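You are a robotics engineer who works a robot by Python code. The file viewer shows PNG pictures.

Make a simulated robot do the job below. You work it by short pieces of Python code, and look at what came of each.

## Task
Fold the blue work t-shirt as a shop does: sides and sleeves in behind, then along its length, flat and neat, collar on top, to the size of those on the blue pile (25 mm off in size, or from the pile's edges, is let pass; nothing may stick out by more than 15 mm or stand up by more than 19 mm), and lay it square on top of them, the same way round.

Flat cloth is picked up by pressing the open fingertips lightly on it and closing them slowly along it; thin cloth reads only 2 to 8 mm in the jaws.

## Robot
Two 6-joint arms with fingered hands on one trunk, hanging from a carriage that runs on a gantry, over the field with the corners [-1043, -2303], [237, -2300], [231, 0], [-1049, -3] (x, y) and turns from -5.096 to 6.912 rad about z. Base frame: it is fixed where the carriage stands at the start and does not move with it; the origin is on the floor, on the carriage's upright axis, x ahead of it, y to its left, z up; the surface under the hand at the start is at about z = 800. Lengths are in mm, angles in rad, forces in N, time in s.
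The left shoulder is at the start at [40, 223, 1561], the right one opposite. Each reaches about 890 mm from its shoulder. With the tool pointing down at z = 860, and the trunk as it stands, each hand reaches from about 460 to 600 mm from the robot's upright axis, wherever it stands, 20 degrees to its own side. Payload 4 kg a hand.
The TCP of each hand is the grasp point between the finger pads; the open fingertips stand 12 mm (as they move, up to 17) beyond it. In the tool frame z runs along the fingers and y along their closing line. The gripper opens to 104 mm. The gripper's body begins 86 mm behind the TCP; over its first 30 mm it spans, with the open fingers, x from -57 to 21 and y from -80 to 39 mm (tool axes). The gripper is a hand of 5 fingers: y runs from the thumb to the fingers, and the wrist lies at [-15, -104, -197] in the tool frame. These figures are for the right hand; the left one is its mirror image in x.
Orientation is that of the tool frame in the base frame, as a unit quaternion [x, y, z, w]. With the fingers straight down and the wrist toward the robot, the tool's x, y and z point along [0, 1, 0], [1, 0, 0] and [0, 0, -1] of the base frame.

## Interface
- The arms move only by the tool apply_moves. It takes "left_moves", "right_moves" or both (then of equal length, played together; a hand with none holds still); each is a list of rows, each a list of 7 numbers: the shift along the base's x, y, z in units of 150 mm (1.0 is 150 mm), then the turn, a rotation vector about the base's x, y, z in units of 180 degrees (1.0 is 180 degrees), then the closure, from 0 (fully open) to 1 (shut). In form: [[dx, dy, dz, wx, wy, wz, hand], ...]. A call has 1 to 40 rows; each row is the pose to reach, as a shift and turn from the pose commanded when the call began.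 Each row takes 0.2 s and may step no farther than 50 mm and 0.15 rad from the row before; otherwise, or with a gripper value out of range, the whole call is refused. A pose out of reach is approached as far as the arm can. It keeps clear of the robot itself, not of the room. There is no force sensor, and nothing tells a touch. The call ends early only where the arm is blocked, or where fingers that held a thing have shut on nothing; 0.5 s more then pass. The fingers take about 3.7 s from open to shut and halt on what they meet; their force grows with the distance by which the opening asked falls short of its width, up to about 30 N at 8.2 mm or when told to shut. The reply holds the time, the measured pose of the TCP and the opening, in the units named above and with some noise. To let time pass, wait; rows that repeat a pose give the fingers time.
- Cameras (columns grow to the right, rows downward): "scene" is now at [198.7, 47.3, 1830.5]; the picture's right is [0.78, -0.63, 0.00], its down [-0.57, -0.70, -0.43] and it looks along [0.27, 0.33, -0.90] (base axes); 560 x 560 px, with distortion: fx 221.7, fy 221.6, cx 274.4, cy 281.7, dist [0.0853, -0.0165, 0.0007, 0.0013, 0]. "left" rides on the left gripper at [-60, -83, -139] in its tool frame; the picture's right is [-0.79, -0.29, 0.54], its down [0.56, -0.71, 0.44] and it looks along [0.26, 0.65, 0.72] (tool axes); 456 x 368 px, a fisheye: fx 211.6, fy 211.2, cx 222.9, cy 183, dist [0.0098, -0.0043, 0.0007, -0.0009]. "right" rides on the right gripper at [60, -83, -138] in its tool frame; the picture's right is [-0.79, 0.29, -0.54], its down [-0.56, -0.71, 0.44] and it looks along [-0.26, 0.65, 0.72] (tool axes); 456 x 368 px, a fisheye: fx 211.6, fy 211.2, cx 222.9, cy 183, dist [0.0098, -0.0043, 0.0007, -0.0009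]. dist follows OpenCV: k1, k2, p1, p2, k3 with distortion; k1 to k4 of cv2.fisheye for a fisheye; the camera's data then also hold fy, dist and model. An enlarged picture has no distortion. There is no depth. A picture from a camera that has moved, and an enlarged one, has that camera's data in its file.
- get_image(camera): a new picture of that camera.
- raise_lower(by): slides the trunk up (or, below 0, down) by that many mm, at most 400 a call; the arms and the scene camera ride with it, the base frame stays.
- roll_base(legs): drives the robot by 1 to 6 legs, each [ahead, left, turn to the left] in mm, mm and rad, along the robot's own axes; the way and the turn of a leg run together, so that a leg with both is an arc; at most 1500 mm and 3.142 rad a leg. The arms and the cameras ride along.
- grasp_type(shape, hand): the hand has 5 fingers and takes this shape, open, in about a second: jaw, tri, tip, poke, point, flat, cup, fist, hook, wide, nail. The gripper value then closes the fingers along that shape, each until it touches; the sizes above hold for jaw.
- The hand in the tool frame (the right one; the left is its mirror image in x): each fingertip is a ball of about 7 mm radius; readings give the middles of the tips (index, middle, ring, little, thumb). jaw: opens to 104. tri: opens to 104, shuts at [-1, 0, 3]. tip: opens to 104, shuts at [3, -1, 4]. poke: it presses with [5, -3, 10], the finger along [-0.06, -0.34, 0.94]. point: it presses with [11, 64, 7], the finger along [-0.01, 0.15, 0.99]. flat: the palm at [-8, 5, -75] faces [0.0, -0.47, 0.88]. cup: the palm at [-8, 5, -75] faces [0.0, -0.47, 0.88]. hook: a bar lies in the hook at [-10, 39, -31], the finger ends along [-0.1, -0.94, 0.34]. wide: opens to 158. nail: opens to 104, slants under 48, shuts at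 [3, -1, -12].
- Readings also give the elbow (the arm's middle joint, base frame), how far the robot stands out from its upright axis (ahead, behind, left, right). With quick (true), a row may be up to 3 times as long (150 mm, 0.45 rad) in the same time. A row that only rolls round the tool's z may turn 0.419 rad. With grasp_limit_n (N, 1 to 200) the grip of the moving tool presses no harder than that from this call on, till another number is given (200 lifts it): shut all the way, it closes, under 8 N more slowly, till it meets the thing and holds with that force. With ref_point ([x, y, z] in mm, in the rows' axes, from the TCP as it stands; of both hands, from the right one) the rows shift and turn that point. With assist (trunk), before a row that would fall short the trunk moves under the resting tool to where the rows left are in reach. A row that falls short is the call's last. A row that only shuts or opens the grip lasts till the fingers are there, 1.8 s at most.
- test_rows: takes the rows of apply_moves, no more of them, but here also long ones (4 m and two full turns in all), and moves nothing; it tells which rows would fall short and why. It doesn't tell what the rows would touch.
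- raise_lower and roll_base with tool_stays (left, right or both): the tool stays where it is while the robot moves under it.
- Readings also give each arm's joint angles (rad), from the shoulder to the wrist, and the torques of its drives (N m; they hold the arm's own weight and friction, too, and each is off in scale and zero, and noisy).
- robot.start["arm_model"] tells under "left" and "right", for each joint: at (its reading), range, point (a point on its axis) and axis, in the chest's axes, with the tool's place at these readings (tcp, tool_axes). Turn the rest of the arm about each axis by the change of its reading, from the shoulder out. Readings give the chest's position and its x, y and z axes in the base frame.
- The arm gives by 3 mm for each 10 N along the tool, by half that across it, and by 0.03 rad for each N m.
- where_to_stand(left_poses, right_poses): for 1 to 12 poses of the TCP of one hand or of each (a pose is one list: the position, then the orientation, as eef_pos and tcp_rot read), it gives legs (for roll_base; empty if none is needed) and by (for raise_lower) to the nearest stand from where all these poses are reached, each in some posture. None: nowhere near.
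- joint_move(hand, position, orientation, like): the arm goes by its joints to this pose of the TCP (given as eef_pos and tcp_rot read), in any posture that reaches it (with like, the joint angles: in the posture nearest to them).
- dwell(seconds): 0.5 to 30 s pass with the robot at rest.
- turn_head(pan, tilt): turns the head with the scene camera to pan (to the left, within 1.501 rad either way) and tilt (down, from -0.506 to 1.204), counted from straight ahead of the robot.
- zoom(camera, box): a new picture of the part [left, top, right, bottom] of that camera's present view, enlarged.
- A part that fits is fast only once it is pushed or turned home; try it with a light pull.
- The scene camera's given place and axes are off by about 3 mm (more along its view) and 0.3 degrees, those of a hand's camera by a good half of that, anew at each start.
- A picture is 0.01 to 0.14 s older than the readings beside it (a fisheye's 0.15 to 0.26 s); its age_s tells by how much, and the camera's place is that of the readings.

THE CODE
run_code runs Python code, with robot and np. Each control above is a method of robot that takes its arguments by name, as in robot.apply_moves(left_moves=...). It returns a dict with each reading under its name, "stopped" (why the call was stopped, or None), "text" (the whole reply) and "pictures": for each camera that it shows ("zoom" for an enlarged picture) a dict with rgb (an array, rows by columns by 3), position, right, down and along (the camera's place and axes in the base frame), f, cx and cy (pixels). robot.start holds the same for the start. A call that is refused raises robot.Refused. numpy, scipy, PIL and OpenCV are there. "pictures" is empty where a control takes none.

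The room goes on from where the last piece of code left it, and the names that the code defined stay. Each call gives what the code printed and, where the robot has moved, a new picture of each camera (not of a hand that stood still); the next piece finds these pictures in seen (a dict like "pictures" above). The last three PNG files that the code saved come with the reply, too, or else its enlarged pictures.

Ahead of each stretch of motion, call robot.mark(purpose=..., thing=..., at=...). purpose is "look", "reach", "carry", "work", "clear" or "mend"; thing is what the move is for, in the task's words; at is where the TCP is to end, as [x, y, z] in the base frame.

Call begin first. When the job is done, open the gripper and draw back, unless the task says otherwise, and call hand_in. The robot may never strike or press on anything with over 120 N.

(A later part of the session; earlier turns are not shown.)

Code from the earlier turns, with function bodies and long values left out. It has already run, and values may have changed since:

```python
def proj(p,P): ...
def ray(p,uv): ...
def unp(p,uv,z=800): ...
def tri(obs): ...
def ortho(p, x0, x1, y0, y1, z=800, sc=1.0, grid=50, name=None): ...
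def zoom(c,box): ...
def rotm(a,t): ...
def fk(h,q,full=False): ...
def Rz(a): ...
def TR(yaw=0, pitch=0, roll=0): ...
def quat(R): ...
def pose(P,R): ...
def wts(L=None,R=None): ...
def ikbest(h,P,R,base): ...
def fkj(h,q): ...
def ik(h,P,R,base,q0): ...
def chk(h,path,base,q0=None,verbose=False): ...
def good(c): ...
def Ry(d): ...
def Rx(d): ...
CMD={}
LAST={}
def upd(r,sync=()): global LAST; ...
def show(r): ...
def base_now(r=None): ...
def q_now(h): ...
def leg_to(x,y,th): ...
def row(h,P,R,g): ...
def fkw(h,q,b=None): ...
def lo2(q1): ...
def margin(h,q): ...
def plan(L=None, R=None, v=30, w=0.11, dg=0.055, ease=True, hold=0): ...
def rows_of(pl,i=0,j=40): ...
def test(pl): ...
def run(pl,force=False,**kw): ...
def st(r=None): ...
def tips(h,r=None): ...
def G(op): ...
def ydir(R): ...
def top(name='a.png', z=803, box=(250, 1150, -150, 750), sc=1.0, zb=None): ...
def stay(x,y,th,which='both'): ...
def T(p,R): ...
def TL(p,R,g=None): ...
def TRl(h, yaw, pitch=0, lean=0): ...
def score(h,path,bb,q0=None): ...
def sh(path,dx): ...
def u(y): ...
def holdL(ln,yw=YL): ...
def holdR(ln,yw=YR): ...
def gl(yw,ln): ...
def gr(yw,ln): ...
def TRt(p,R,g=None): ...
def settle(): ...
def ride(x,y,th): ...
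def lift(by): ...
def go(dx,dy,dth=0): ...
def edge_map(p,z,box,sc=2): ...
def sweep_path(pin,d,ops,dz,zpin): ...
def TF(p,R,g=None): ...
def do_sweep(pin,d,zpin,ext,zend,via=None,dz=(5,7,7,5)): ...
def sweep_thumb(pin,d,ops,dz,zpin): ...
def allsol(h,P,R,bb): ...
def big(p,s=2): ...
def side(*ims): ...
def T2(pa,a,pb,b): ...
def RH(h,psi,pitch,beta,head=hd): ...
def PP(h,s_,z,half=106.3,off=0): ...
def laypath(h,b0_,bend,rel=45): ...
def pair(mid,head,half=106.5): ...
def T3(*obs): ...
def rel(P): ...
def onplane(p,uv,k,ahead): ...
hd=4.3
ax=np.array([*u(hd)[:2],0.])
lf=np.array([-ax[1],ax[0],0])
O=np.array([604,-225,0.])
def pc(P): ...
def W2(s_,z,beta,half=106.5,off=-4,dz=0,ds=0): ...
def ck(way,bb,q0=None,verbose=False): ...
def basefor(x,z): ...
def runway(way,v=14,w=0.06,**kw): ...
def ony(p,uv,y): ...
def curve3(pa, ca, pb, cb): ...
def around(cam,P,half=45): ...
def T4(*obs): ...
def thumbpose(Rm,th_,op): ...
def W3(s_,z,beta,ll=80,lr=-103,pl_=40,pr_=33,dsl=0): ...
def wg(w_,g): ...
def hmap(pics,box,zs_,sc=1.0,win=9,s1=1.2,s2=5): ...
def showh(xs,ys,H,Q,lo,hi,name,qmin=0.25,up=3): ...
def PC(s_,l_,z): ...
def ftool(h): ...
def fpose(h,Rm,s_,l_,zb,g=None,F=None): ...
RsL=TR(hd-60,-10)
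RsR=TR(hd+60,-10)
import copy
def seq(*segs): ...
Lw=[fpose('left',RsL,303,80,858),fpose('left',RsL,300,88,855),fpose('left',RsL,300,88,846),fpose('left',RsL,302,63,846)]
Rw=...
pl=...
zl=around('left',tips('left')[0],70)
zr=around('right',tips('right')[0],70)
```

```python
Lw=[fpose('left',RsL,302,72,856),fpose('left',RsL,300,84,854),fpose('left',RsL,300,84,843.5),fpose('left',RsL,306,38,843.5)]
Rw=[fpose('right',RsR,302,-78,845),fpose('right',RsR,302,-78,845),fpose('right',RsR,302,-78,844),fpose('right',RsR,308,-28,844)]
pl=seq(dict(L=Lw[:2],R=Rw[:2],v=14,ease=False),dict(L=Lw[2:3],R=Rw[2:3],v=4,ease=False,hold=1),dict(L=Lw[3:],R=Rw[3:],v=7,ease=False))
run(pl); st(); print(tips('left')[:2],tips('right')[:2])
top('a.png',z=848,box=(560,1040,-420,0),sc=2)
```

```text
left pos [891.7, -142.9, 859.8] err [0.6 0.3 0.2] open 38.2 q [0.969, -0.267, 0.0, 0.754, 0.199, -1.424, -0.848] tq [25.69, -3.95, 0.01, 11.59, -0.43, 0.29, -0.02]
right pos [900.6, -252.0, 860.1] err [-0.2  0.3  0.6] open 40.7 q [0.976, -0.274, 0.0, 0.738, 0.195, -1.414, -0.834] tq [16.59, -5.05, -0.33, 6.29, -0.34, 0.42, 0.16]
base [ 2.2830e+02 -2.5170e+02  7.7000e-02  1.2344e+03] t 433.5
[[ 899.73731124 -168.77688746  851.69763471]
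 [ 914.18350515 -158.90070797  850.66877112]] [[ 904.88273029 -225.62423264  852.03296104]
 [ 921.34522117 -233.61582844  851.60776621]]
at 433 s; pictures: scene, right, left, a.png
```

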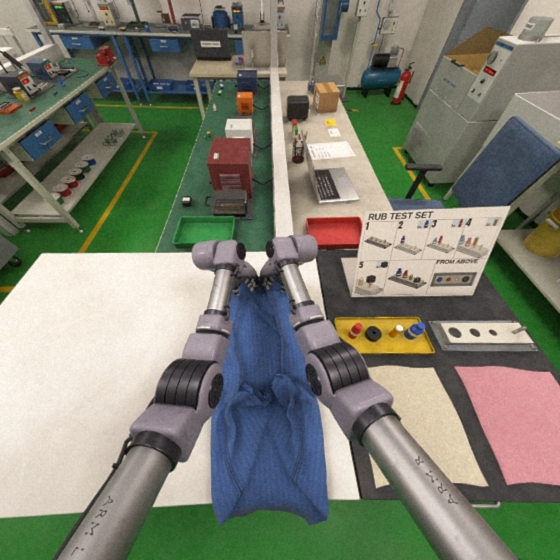

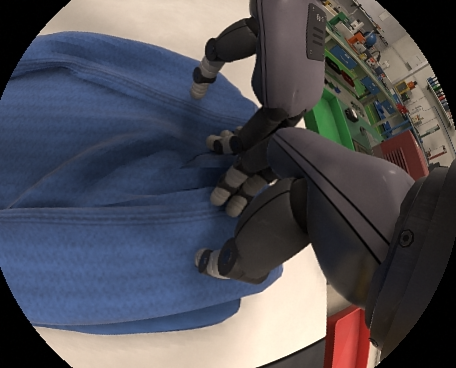

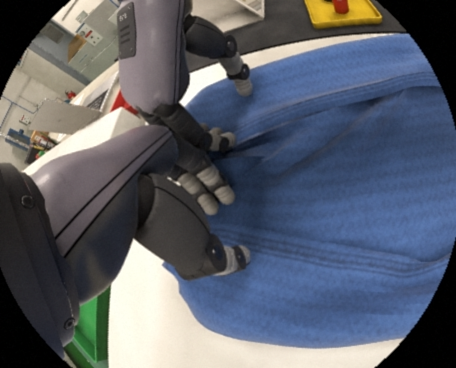

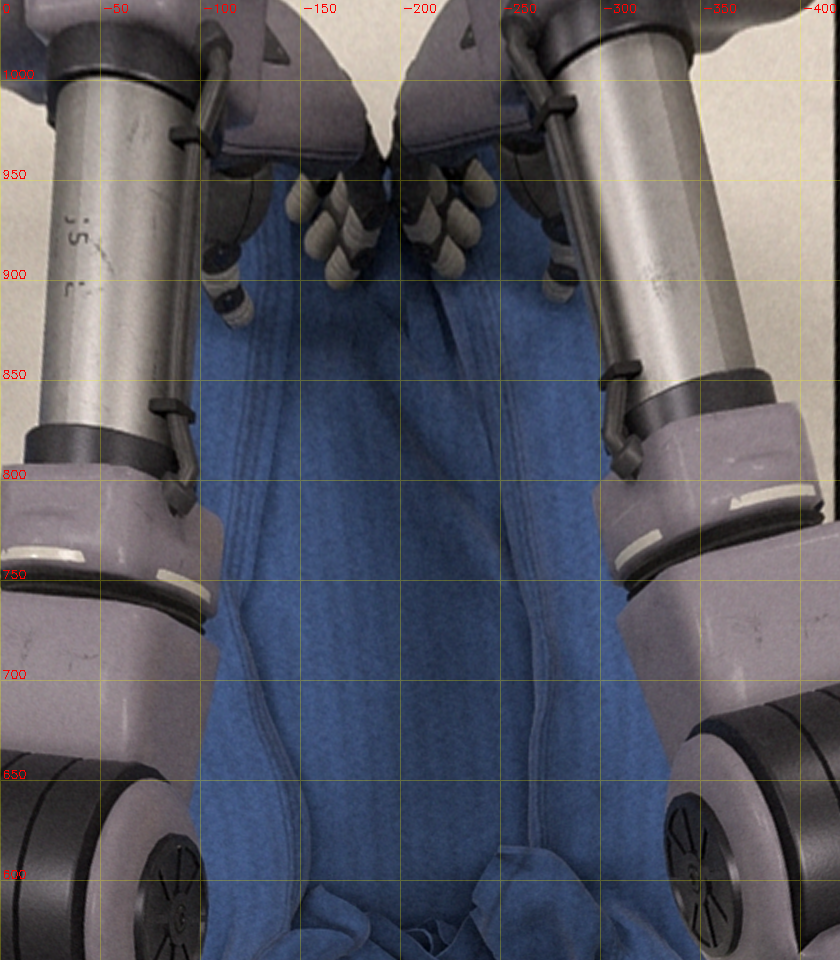

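```python
robot.mark(purpose='mend',thing='side flaps of the hem half',at=list(np.round(fpose('left',RsL,250,150,905)[0])))
Lw=[fpose('left',RsL,305,45,868),fpose('left',RsL,260,165,915)]
Rw=[fpose('right',RsR,307,-36,868),fpose('right',RsR,260,-155,915)]
run(plan(L=Lw,R=Rw,v=22)); st()
Z=top('a.png',z=848,box=(560,1040,-420,0),sc=2)
zl=zoom('left',[200,20,456,330]); zr=zoom('right',[0,20,256,330]); side(big(zl,1.4),big(zr,1.4)).save('b.png')
xs,ys,H,Q=hmap([zl,zr],(600,1000,-380,-20),np.arange(825,880,1.0),win=6); showh(xs,ys,H,Q,835,875,'c.png',up=2)
```

```text
left pos [835.7, -19.9, 931.0] err [ 0.   0.1 -0.1] open 38.2 q [0.819, -0.065, 0.0, 1.326, 0.367, -1.862, -0.85] tq [24.98, -1.56, 0.17, 10.13, -0.53, 0.31, 0.03]
right pos [862.4, -382.3, 930.8] err [-0.1  0.2  0.3] open 39.8 q [0.815, -0.075, 0.0, 1.332, 0.356, -1.862, -0.84] tq [16.39, -0.2, -0.57, 5.76, -0.33, 0.44, 0.23]
base [ 2.2830e+02 -2.5170e+02  7.7000e-02  1.2344e+03] t 435.9
at 436 s; pictures: scene, right, left, a.png, b.png, c.png
```

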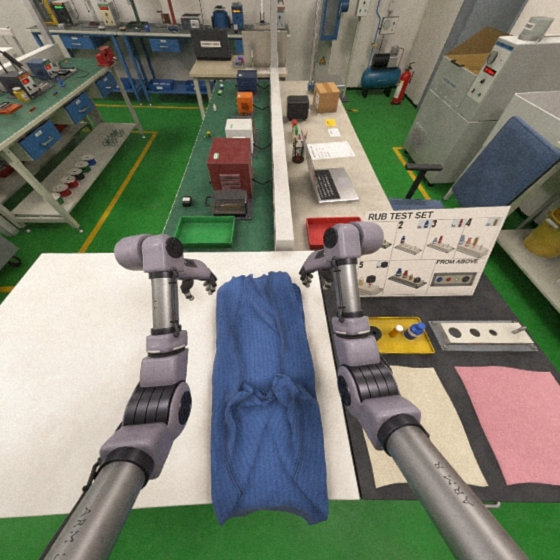

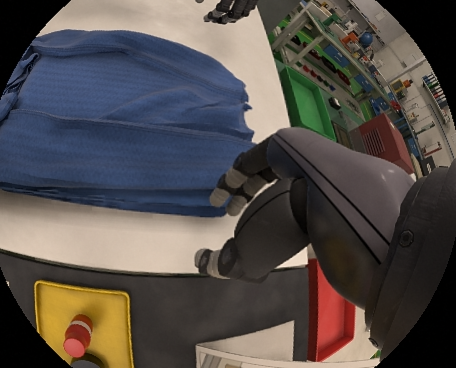

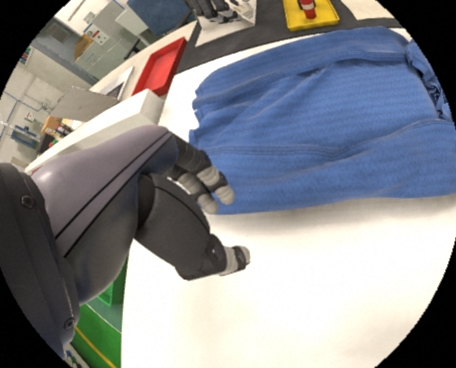

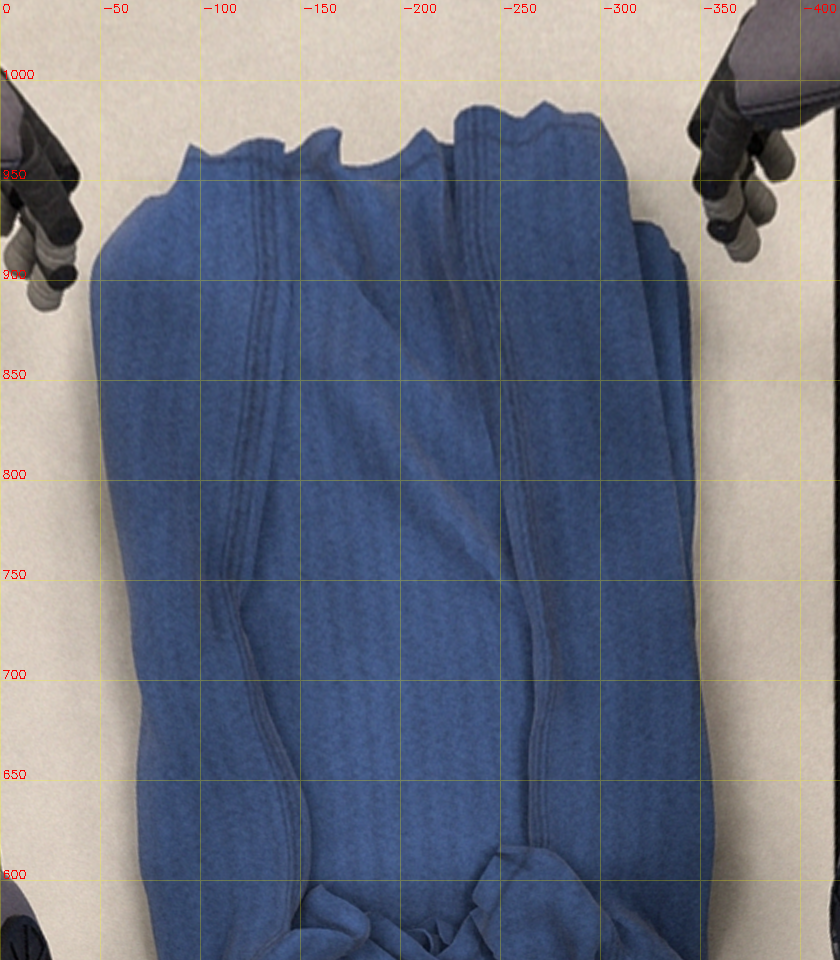

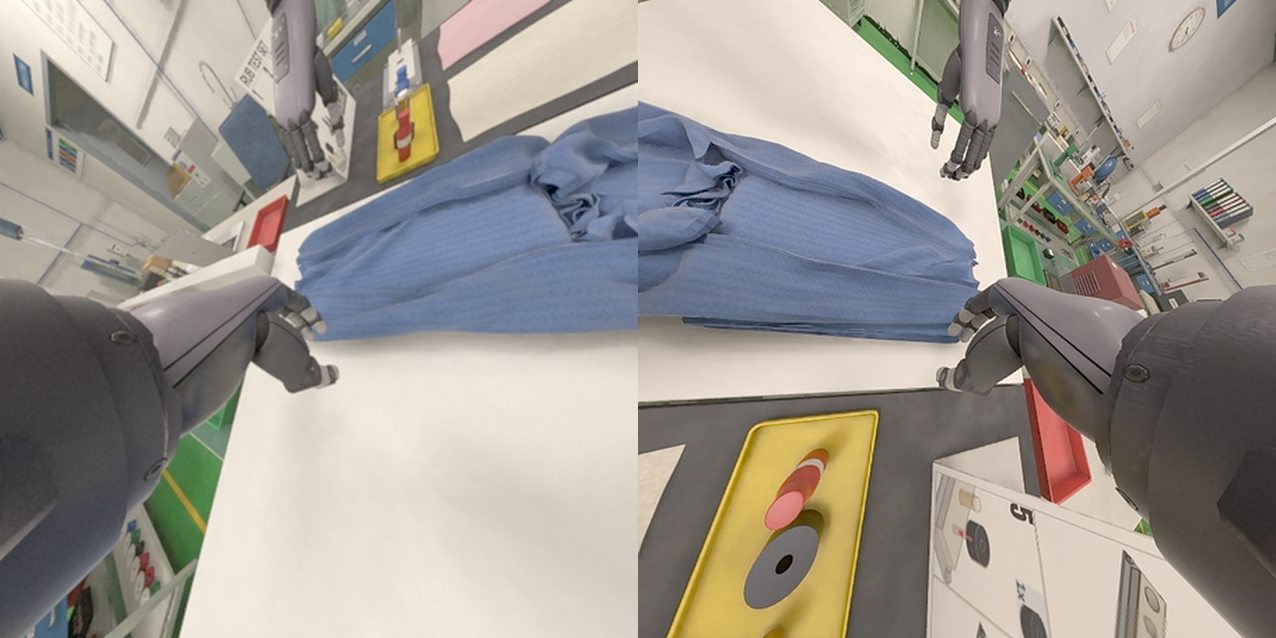

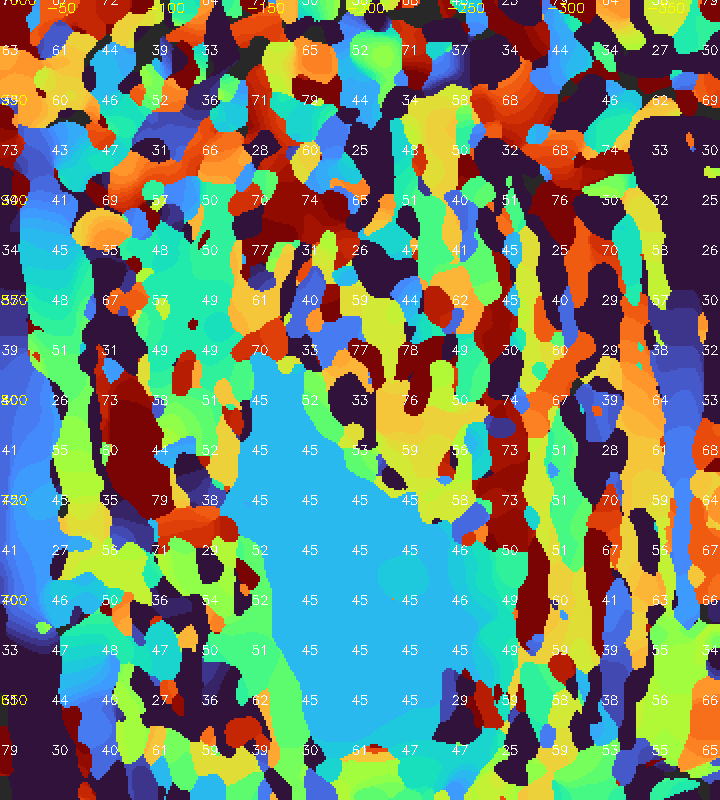

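```python
RpL=TR(hd-78,0); RpR=TR(hd+78,0)
for bx,bz in ((228,1234),(170,1234),(130,1234)):
    bb=basefor(bx,bz)
    print(bx,chk('left',[(PC(155,100,900),RpL),(PC(155,98,856),RpL),(PC(160,65,885),RpL),(PC(160,40,860),RpL),(PC(160,10,860),RpL)],bb,q_now('left')),
          chk('right',[(PC(100,-60,900),RpR),(PC(97,-55,856),RpR),(PC(100,-40,880),RpR),(PC(100,-25,860),RpR),(PC(100,0,860),RpR)],bb,q_now('right')))
zl=zoom('left',[280,60,430,210]); zr=zoom('right',[0,20,150,170]); side(big(zl,1.5),big(zr,1.5)).save('b.png')
zs=zoom('scene',[205,345,335,475]); big(zs,2).save('c.png')
```

```text
228 [2.5, -0.14, 950, 1.81, 1.51] [28.1, -0.19, 944, 1.92, 1.71]
170 [0.2, -0.0, 984, 1.68, 1.22] [8.6, -0.14, 960, 1.8, 1.49]
130 [0.0, 0.1, 1019, 1.55, 0.95] [0.0, -0.08, 980, 1.71, 1.31]
at 436 s; pictures: b.png, c.png
```

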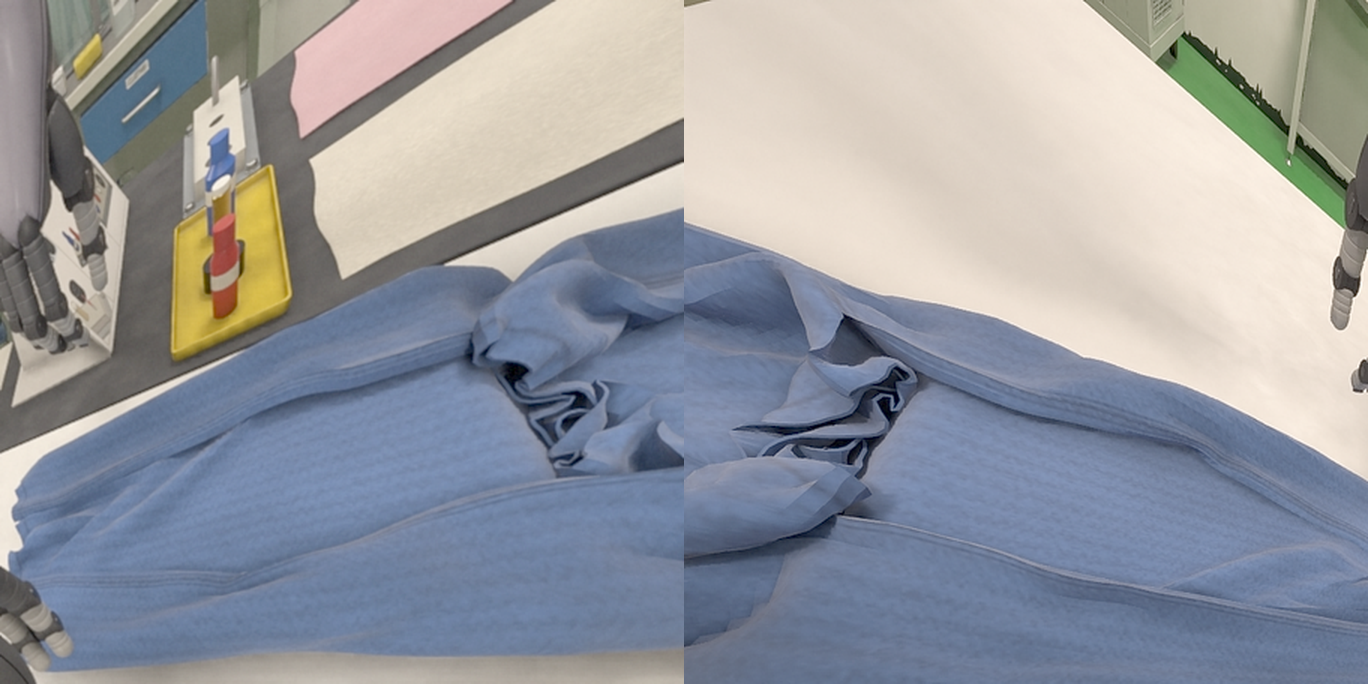

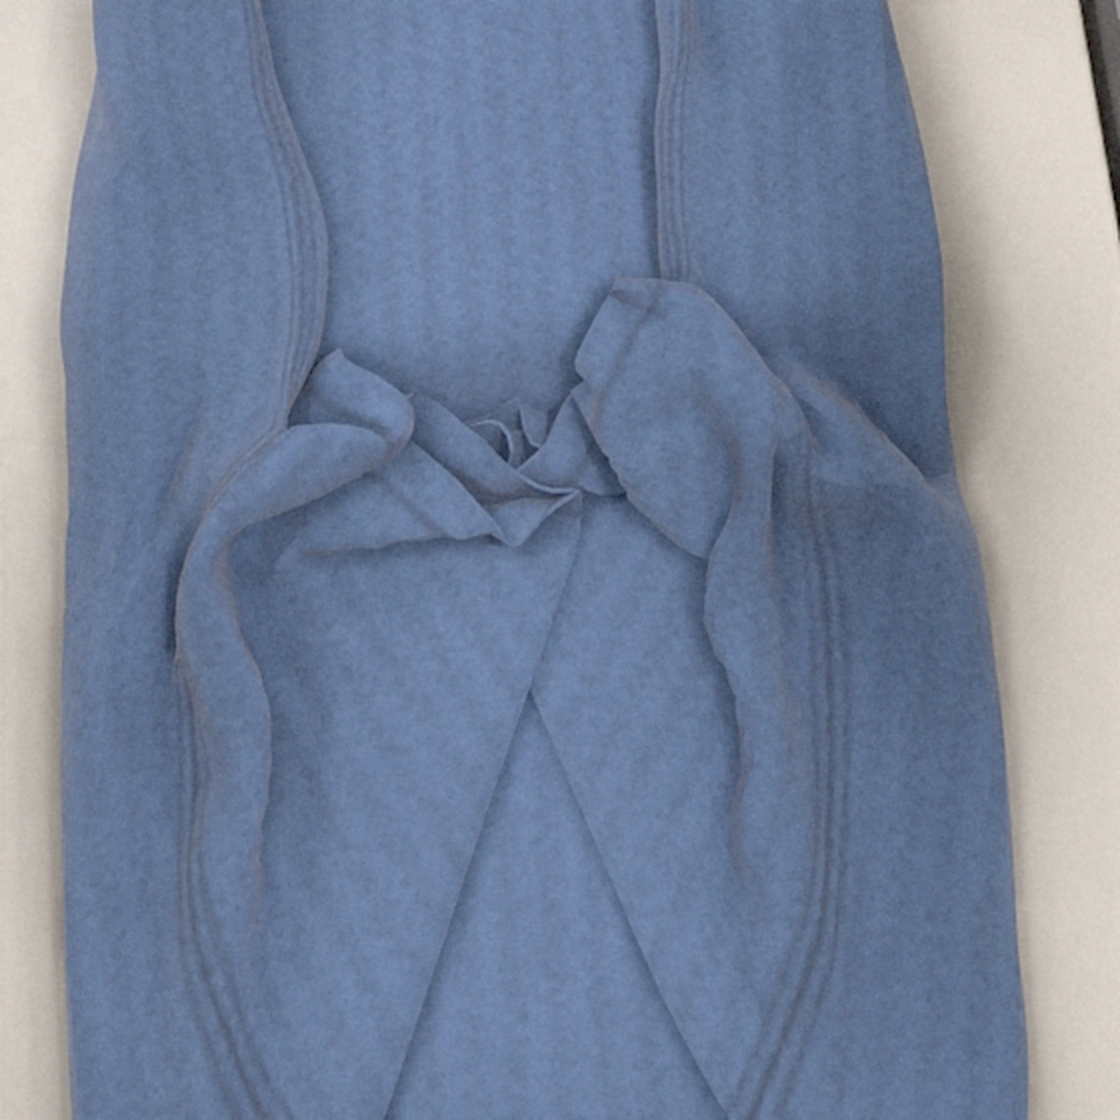

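```python
robot.mark(purpose='mend',thing='left side flap',at=list(np.round(PC(152,94,854))))
b=base_now(); bb=basefor(128,1234); go(bb[0]-b[0],bb[1]-b[1],0)
pl=seq(dict(L=[(PC(152,100,885),RpL,G(44)),(PC(152,95,868),RpL,G(44))],v=22,w=0.1))
run(pl); st()
top('a.png',z=848,box=(560,1040,-420,0),sc=2)
zl=around('left',PC(152,95,850),80); zr=around('right',PC(152,95,850),45); side(big(zl,1.4),big(zr,1.4)).save('b.png')
```

```text
left pos [747.1, -118.5, 867.5] err [-1.3  0.4 -0.5] open 43.0 q [0.803, -0.147, 0.0, 1.119, 0.513, -1.693, -1.141] tq [24.21, -2.78, 0.07, 11.1, -0.07, 0.28, 0.01]
right pos [761.9, -391.1, 930.9] err [-0.6  0.1 -0.1] open 39.8 q [0.815, -0.075, 0.0, 1.332, 0.356, -1.862, -0.84] tq [15.89, -0.36, 0.58, 6.25, -0.36, 0.37, 0.13]
base [ 1.2770e+02 -2.6070e+02  7.7000e-02  1.2344e+03] t 439.3
at 439 s; pictures: scene, right, left, a.png, b.png
```

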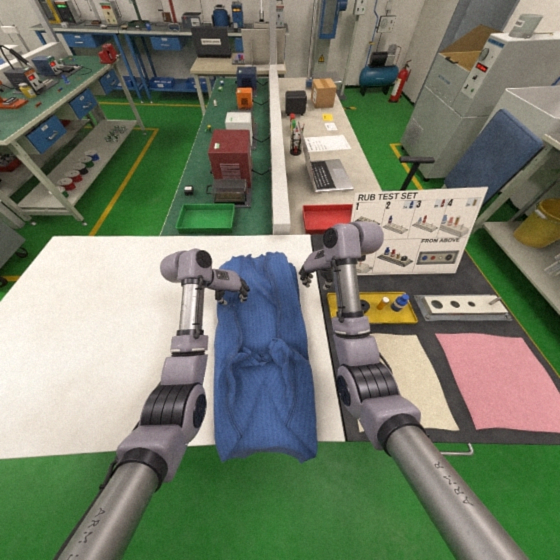

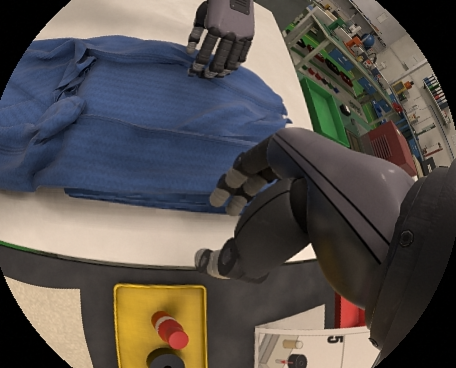

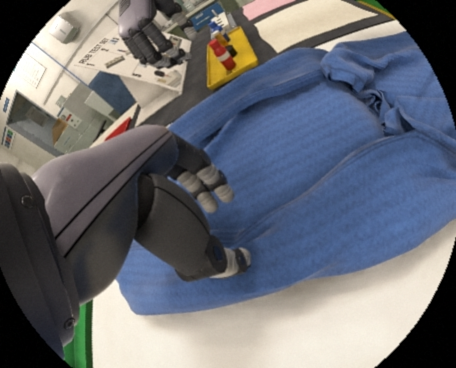

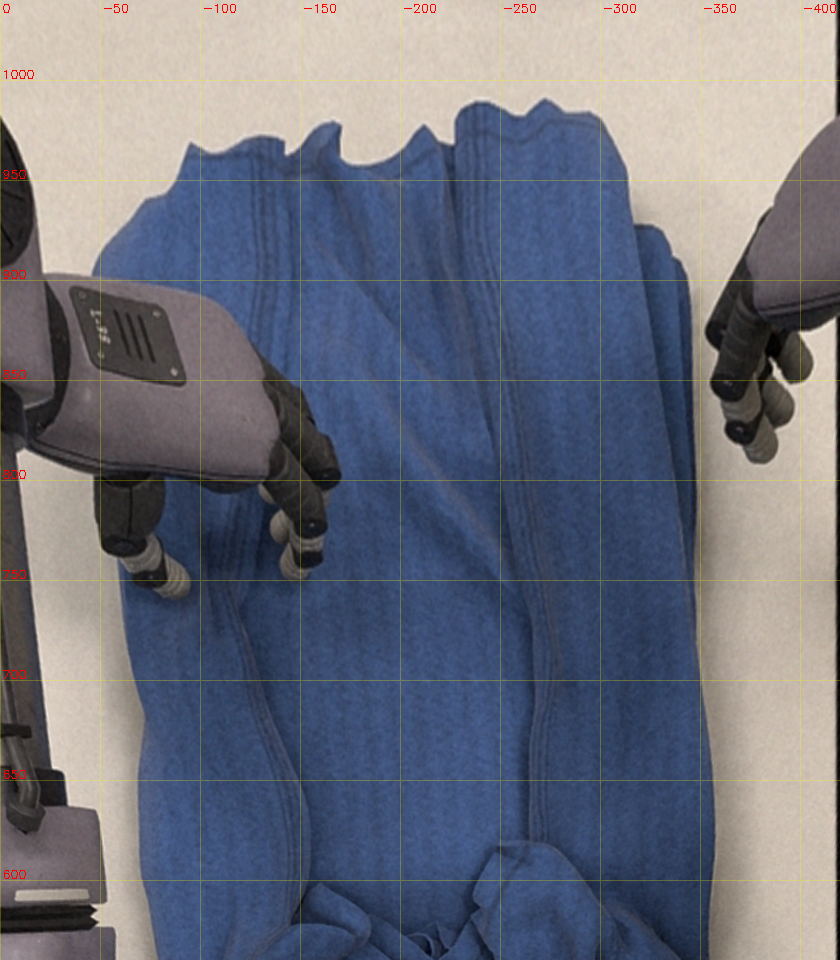

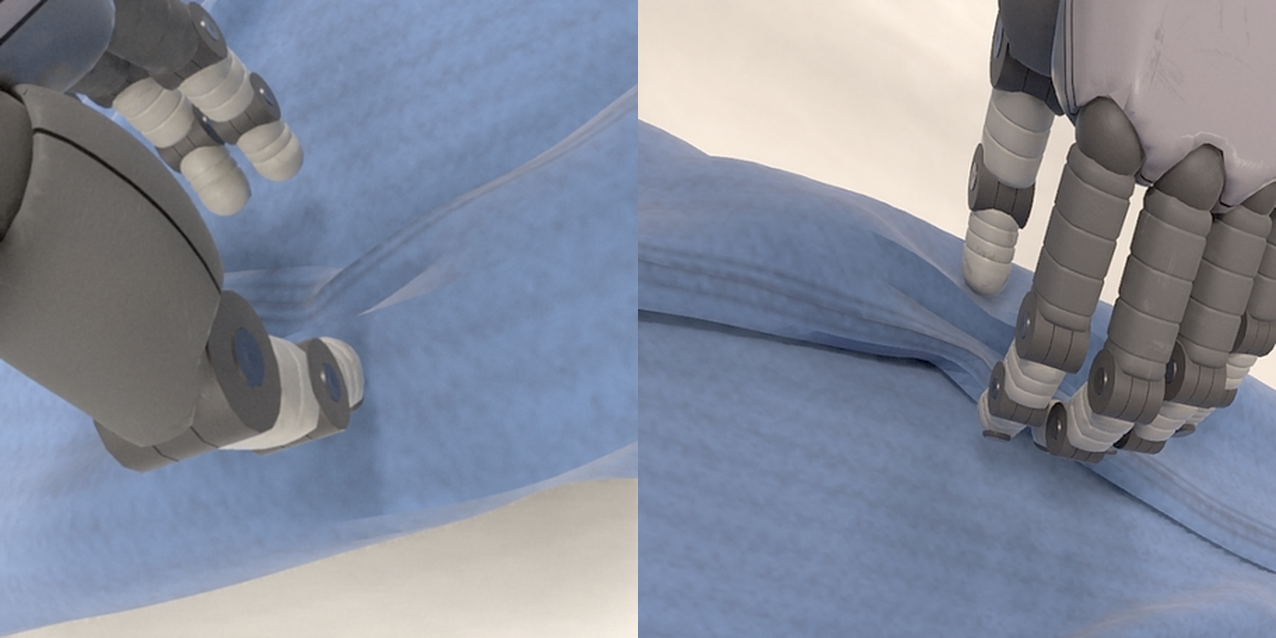

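```python
pl=seq(dict(L=[(PC(153,95,854.5),None,None)],v=5,ease=False),dict(L=[(PC(153,100,854.5),None,1.0)],dg=0.045,ease=False,hold=2),dict(L=[(PC(155,88,880),None,None)],v=8))
run(pl); st()
zl=around('left',PC(152,90,860),90); zr=around('right',PC(152,90,860),50); side(big(zl,1.4),big(zr,1.4)).save('b.png')
```

```text
left pos [751.0, -125.5, 880.1] err [-1.   0.1  0.1] open 1.6 q [0.824, -0.161, 0.0, 1.119, 0.504, -1.705, -1.124] tq [25.19, -2.68, 0.08, 10.29, -0.09, 0.37, -0.02]
right pos [761.8, -391.3, 930.8] err [-0.7 -0.1 -0.2] open 39.8 q [0.815, -0.075, 0.0, 1.332, 0.356, -1.862, -0.84] tq [15.39, -0.9, -0.06, 6.47, -0.21, 0.44, 0.18]
base [ 1.2760e+02 -2.6070e+02  7.7000e-02  1.2344e+03] t 444.4
at 444 s; pictures: scene, left, b.png
```

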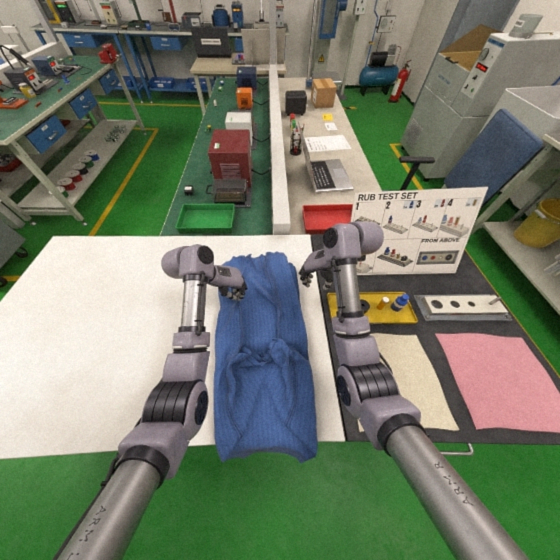

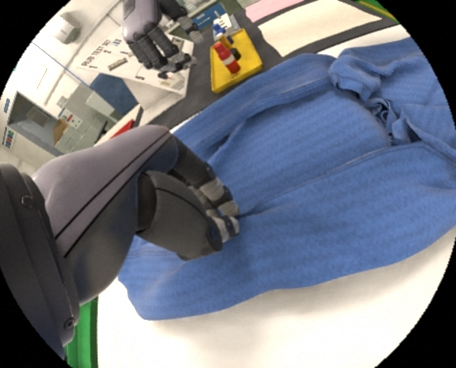

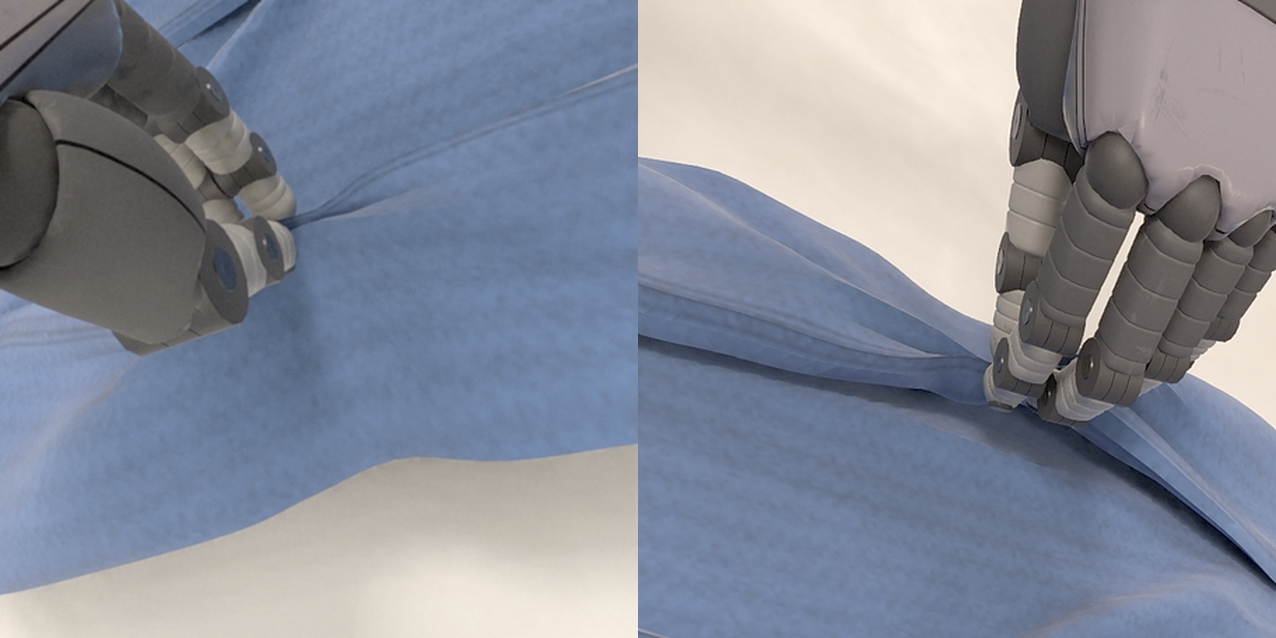

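```python
robot.mark(purpose='mend',thing='left side flap',at=list(np.round(PC(158,34,862))))
RpL2=TRl('left',hd-78,6,0) if False else TR(hd-78,8)
run(plan(L=[(PC(157,55,876),RpL2,None),(PC(158,34,862),RpL2,None)],v=8)); st()
top('a.png',z=848,box=(560,1040,-420,0),sc=2)
```

```text
left pos [758.1, -179.5, 861.5] err [-0.9 -0.3 -0.5] open 1.6 q [0.803, -0.202, 0.0, 1.056, 0.588, -1.569, -1.145] tq [24.81, -3.64, 0.12, 11.32, 0.14, 0.42, 0.0]
right pos [761.7, -391.3, 930.8] err [-0.8 -0.1 -0.2] open 39.8 q [0.815, -0.075, 0.0, 1.332, 0.356, -1.862, -0.84] tq [16.23, -1.7, 0.12, 6.7, -0.21, 0.3, 0.16]
base [ 1.2760e+02 -2.6070e+02  7.7000e-02  1.2344e+03] t 446.5
at 447 s; pictures: scene, left, a.png
```

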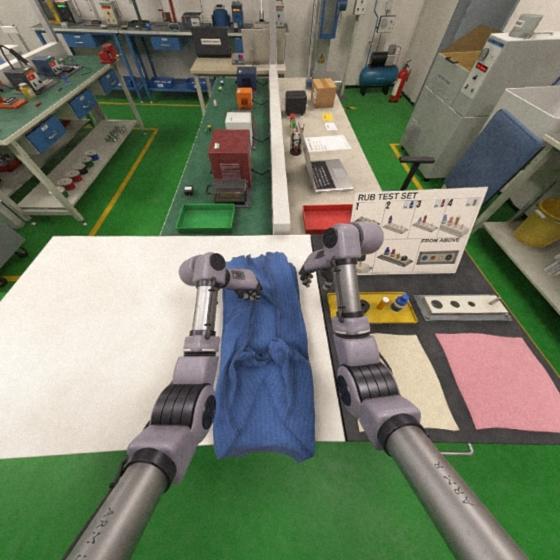

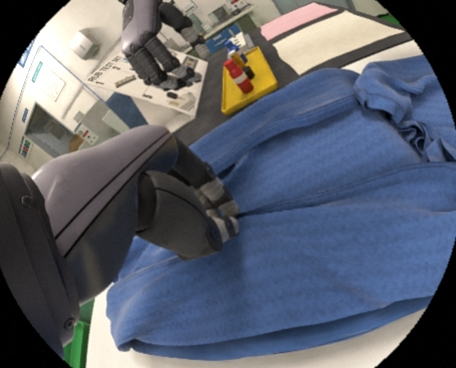

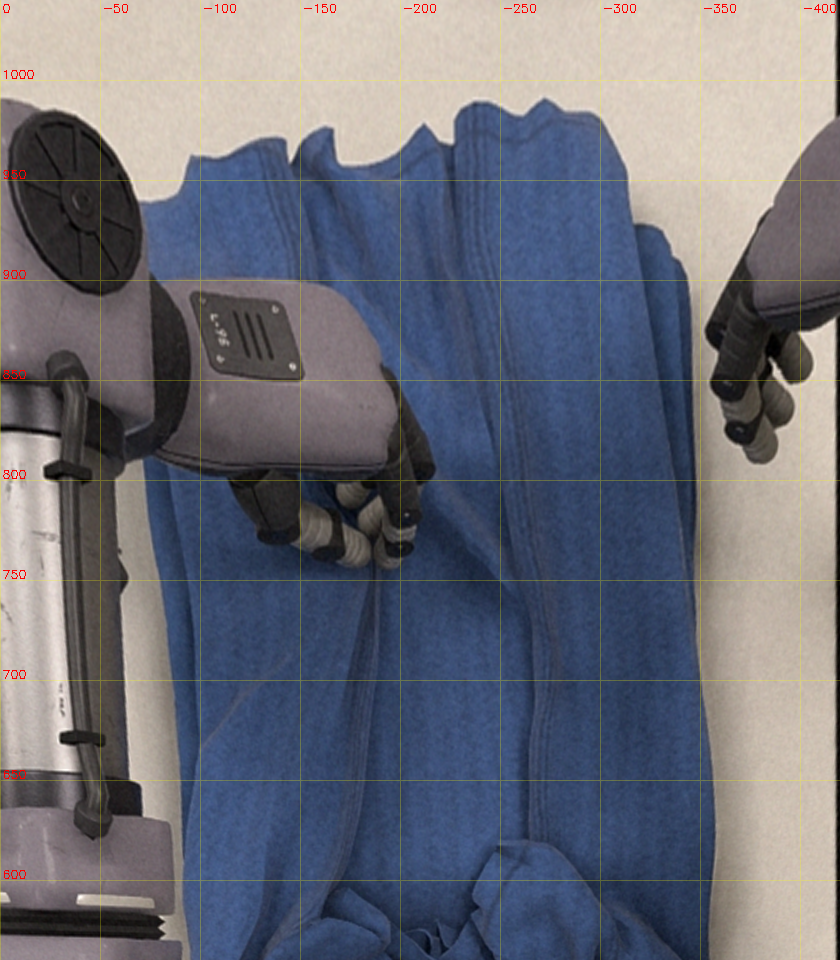

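```python
robot.mark(purpose='mend',thing='right side flap',at=list(np.round(PC(105,-52,855))))
c=CMD['right']
pl=seq(dict(L=[(PC(158,28,861),None,G(22))],R=[(c['P'],c['R'],G(44))],dg=0.06,ease=False,hold=1),
       dict(L=[(PC(158,22,880),None,G(26)),(PC(170,110,930),TR(hd-70,0),G(40)),(PC(175,165,935),TR(hd-65,-5),G(44))],R=[(PC(150,-150,925),RpR,None),(PC(115,-80,895),RpR,None),(PC(105,-52,868),RpR,None)],v=20,w=0.1))
run(pl); st()
top('a.png',z=848,box=(560,1040,-420,0),sc=2)
zl=around('left',PC(105,-50,850),50); zr=around('right',PC(105,-50,850),80); side(big(zl,1.4),big(zr,1.4)).save('b.png')
```

```text
left pos [765.2, -47.3, 934.5] err [-0.9  0.  -0.5] open 43.7 q [0.899, -0.056, 0.0, 1.173, 0.471, -1.773, -0.932] tq [25.57, -0.63, 0.14, 10.07, -0.19, 0.45, -0.05]
right pos [711.8, -268.9, 867.4] err [-0.8  0.1 -0.6] open 43.7 q [0.651, -0.265, 0.0, 1.368, 0.4, -1.777, -1.084] tq [14.63, -5.92, 0.03, 6.74, 0.05, 0.34, 0.12]
base [ 1.2760e+02 -2.6080e+02  7.7000e-02  1.2344e+03] t 450.7
at 451 s; pictures: scene, right, left, a.png, b.png
```

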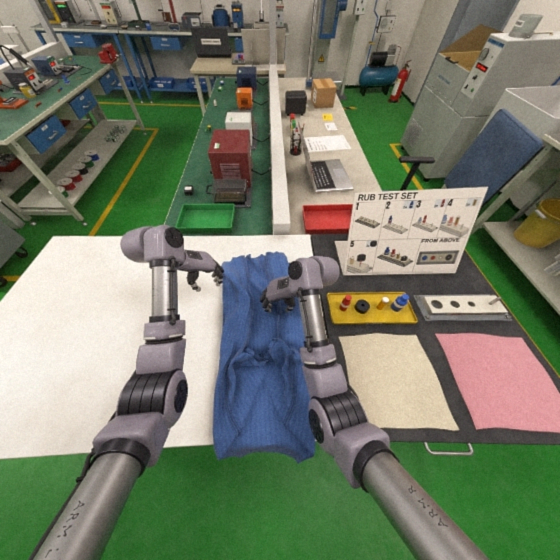

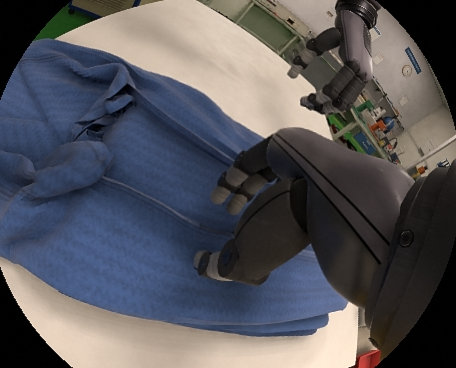

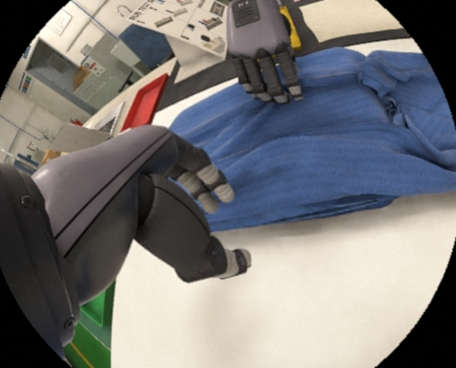

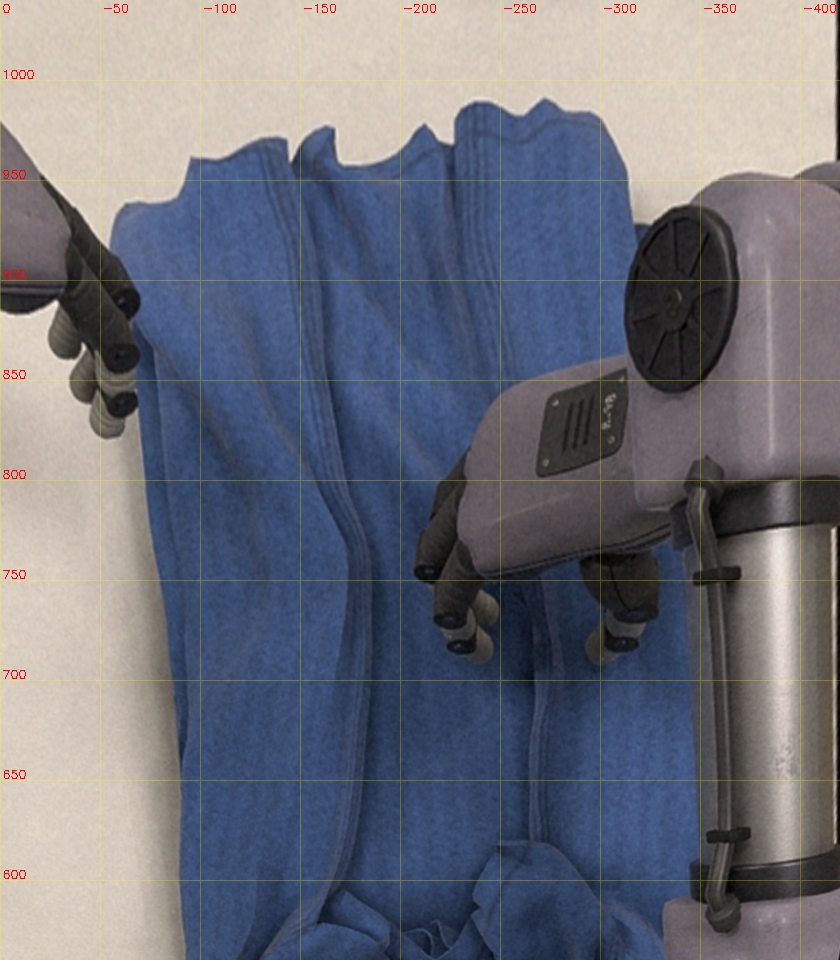

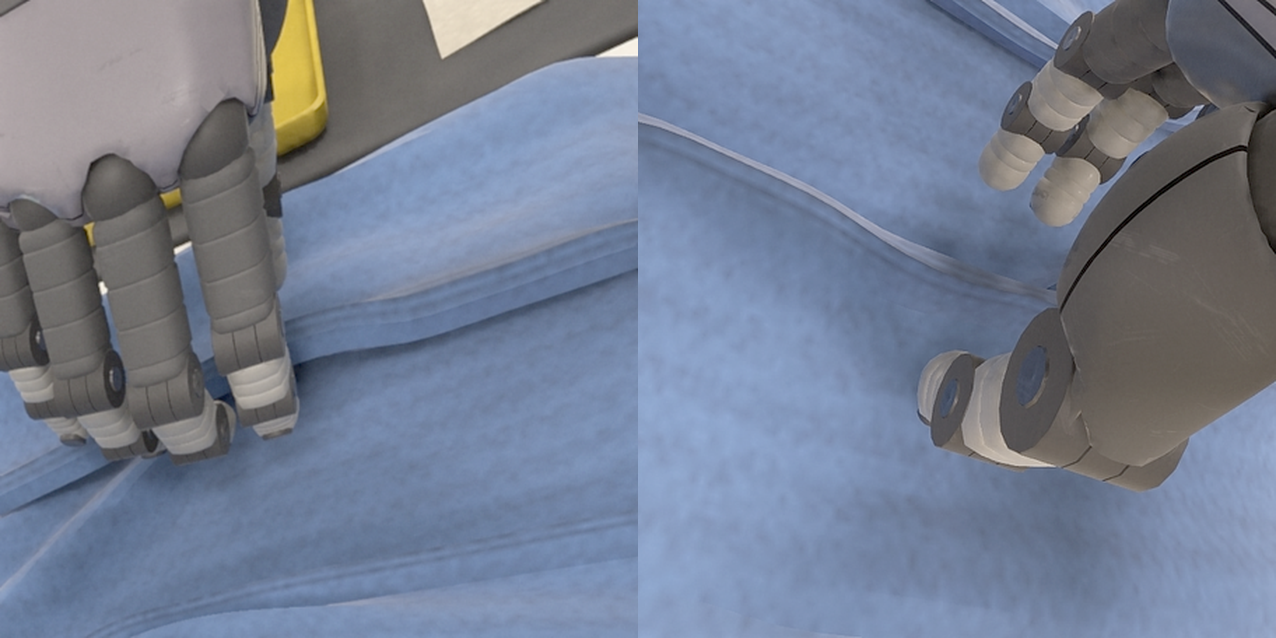

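```python
RpR2=TR(hd+78,20)
pl=seq(dict(R=[(PC(105,-52,855.3),None,None)],v=5,ease=False),dict(R=[(PC(105,-58,855.3),None,1.0)],dg=0.045,ease=False,hold=2),dict(R=[(PC(108,-48,874),TR(hd+78,8),None),(PC(112,-14,866),RpR2,None)],v=8))
run(pl); st()
top('a.png',z=848,box=(560,1040,-420,0),sc=2)
zl=around('left',PC(110,-20,860),55); zr=around('right',PC(110,-20,860),100); side(big(zl,1.4),big(zr,1.4)).save('b.png')
```

```text
left pos [765.2, -47.4, 934.5] err [-0.9 -0.1 -0.5] open 43.7 q [0.899, -0.056, 0.0, 1.173, 0.471, -1.773, -0.932] tq [25.52, -1.09, 0.1, 10.7, -0.19, 0.32, -0.01]
right pos [715.7, -230.9, 865.3] err [-1.  -0.3 -0.7] open 1.6 q [0.585, -0.182, 0.0, 1.384, 0.787, -1.595, -1.107] tq [13.21, -4.13, -0.77, 6.2, 0.72, 0.61, 0.12]
base [ 1.2760e+02 -2.6070e+02  7.7000e-02  1.2344e+03] t 456.3
at 456 s; pictures: scene, right, a.png, b.png
```

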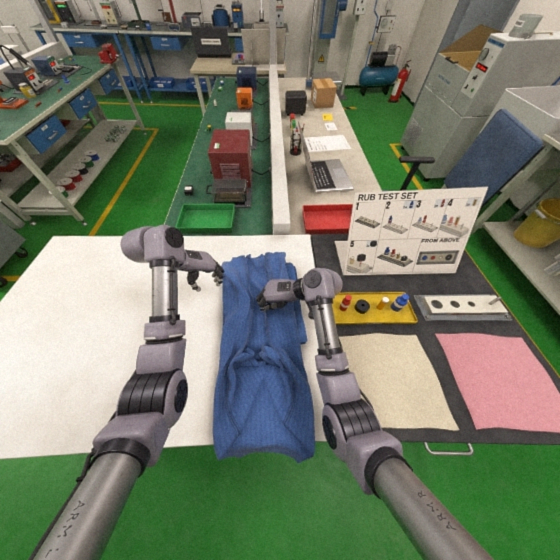

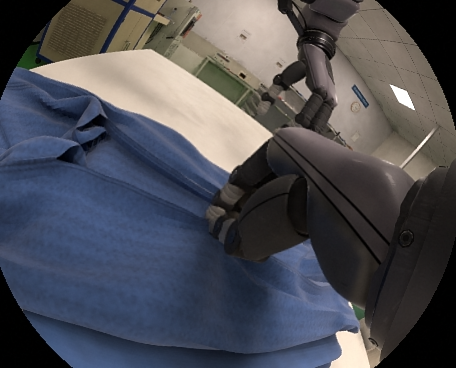

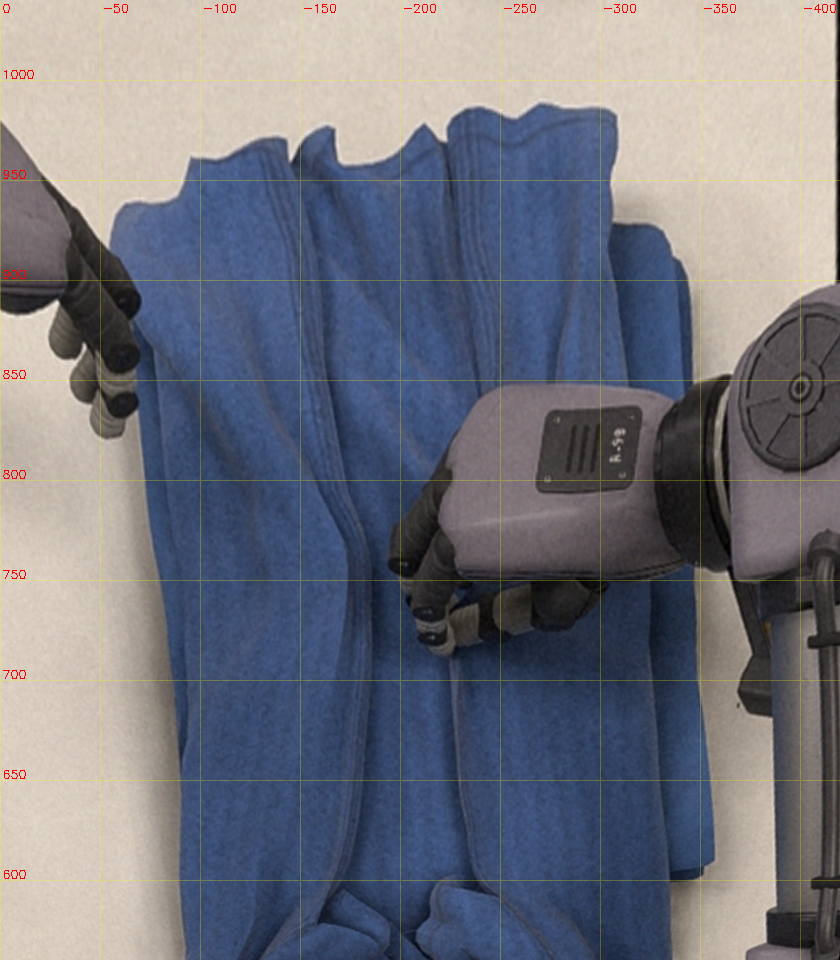

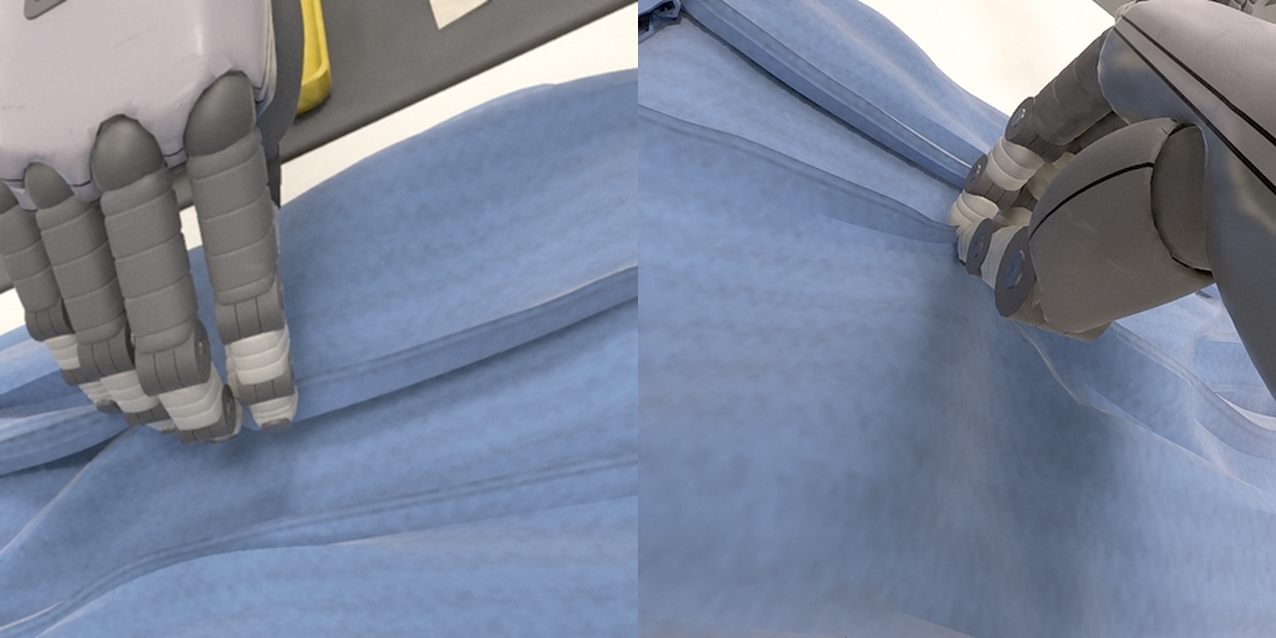

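```python
robot.mark(purpose='clear',thing='right side flap',at=list(np.round(PC(120,-170,935))))
pl=seq(dict(R=[(PC(112,-18,861),None,None),(PC(112,-24,862),None,G(22))],v=6,dg=0.06,ease=False,hold=1),
       dict(R=[(PC(112,-22,884),None,G(26)),(PC(150,-110,930),TR(hd+70,5),G(40)),(PC(175,-165,935),TR(hd+65,-5),G(44))],v=20,w=0.1))
run(pl)
b=base_now(); bb=basefor(-40,1234); go(bb[0]-b[0],bb[1]-b[1],0); st()
top('a.png',z=840,box=(300,1040,-420,0),sc=1.6)
zl=around('left',PC(-50,10,835),90); zr=around('right',PC(-50,10,835),90); side(big(zl,1.5),big(zr,1.5)).save('b.png')
zs=around('scene',PC(-80,10,825),50); big(zs,2).save('c.png')
```

```text
left pos [597.2, -59.4, 935.1] err [0. 0. 0.] open 43.7 q [0.899, -0.056, 0.0, 1.175, 0.471, -1.775, -0.932] tq [25.64, -1.12, 0.06, 10.51, -0.29, 0.36, -0.04]
right pos [622.6, -388.3, 935.2] err [0. 0. 0.] open 42.1 q [0.895, -0.052, 0.0, 1.182, 0.473, -1.777, -0.927] tq [16.78, -0.83, -0.47, 6.58, -0.21, 0.45, 0.2]
base [-4.0000e+01 -2.7380e+02  7.9000e-02  1.2344e+03] t 462.7
at 463 s; pictures: scene, right, left, a.png, b.png, c.png
```

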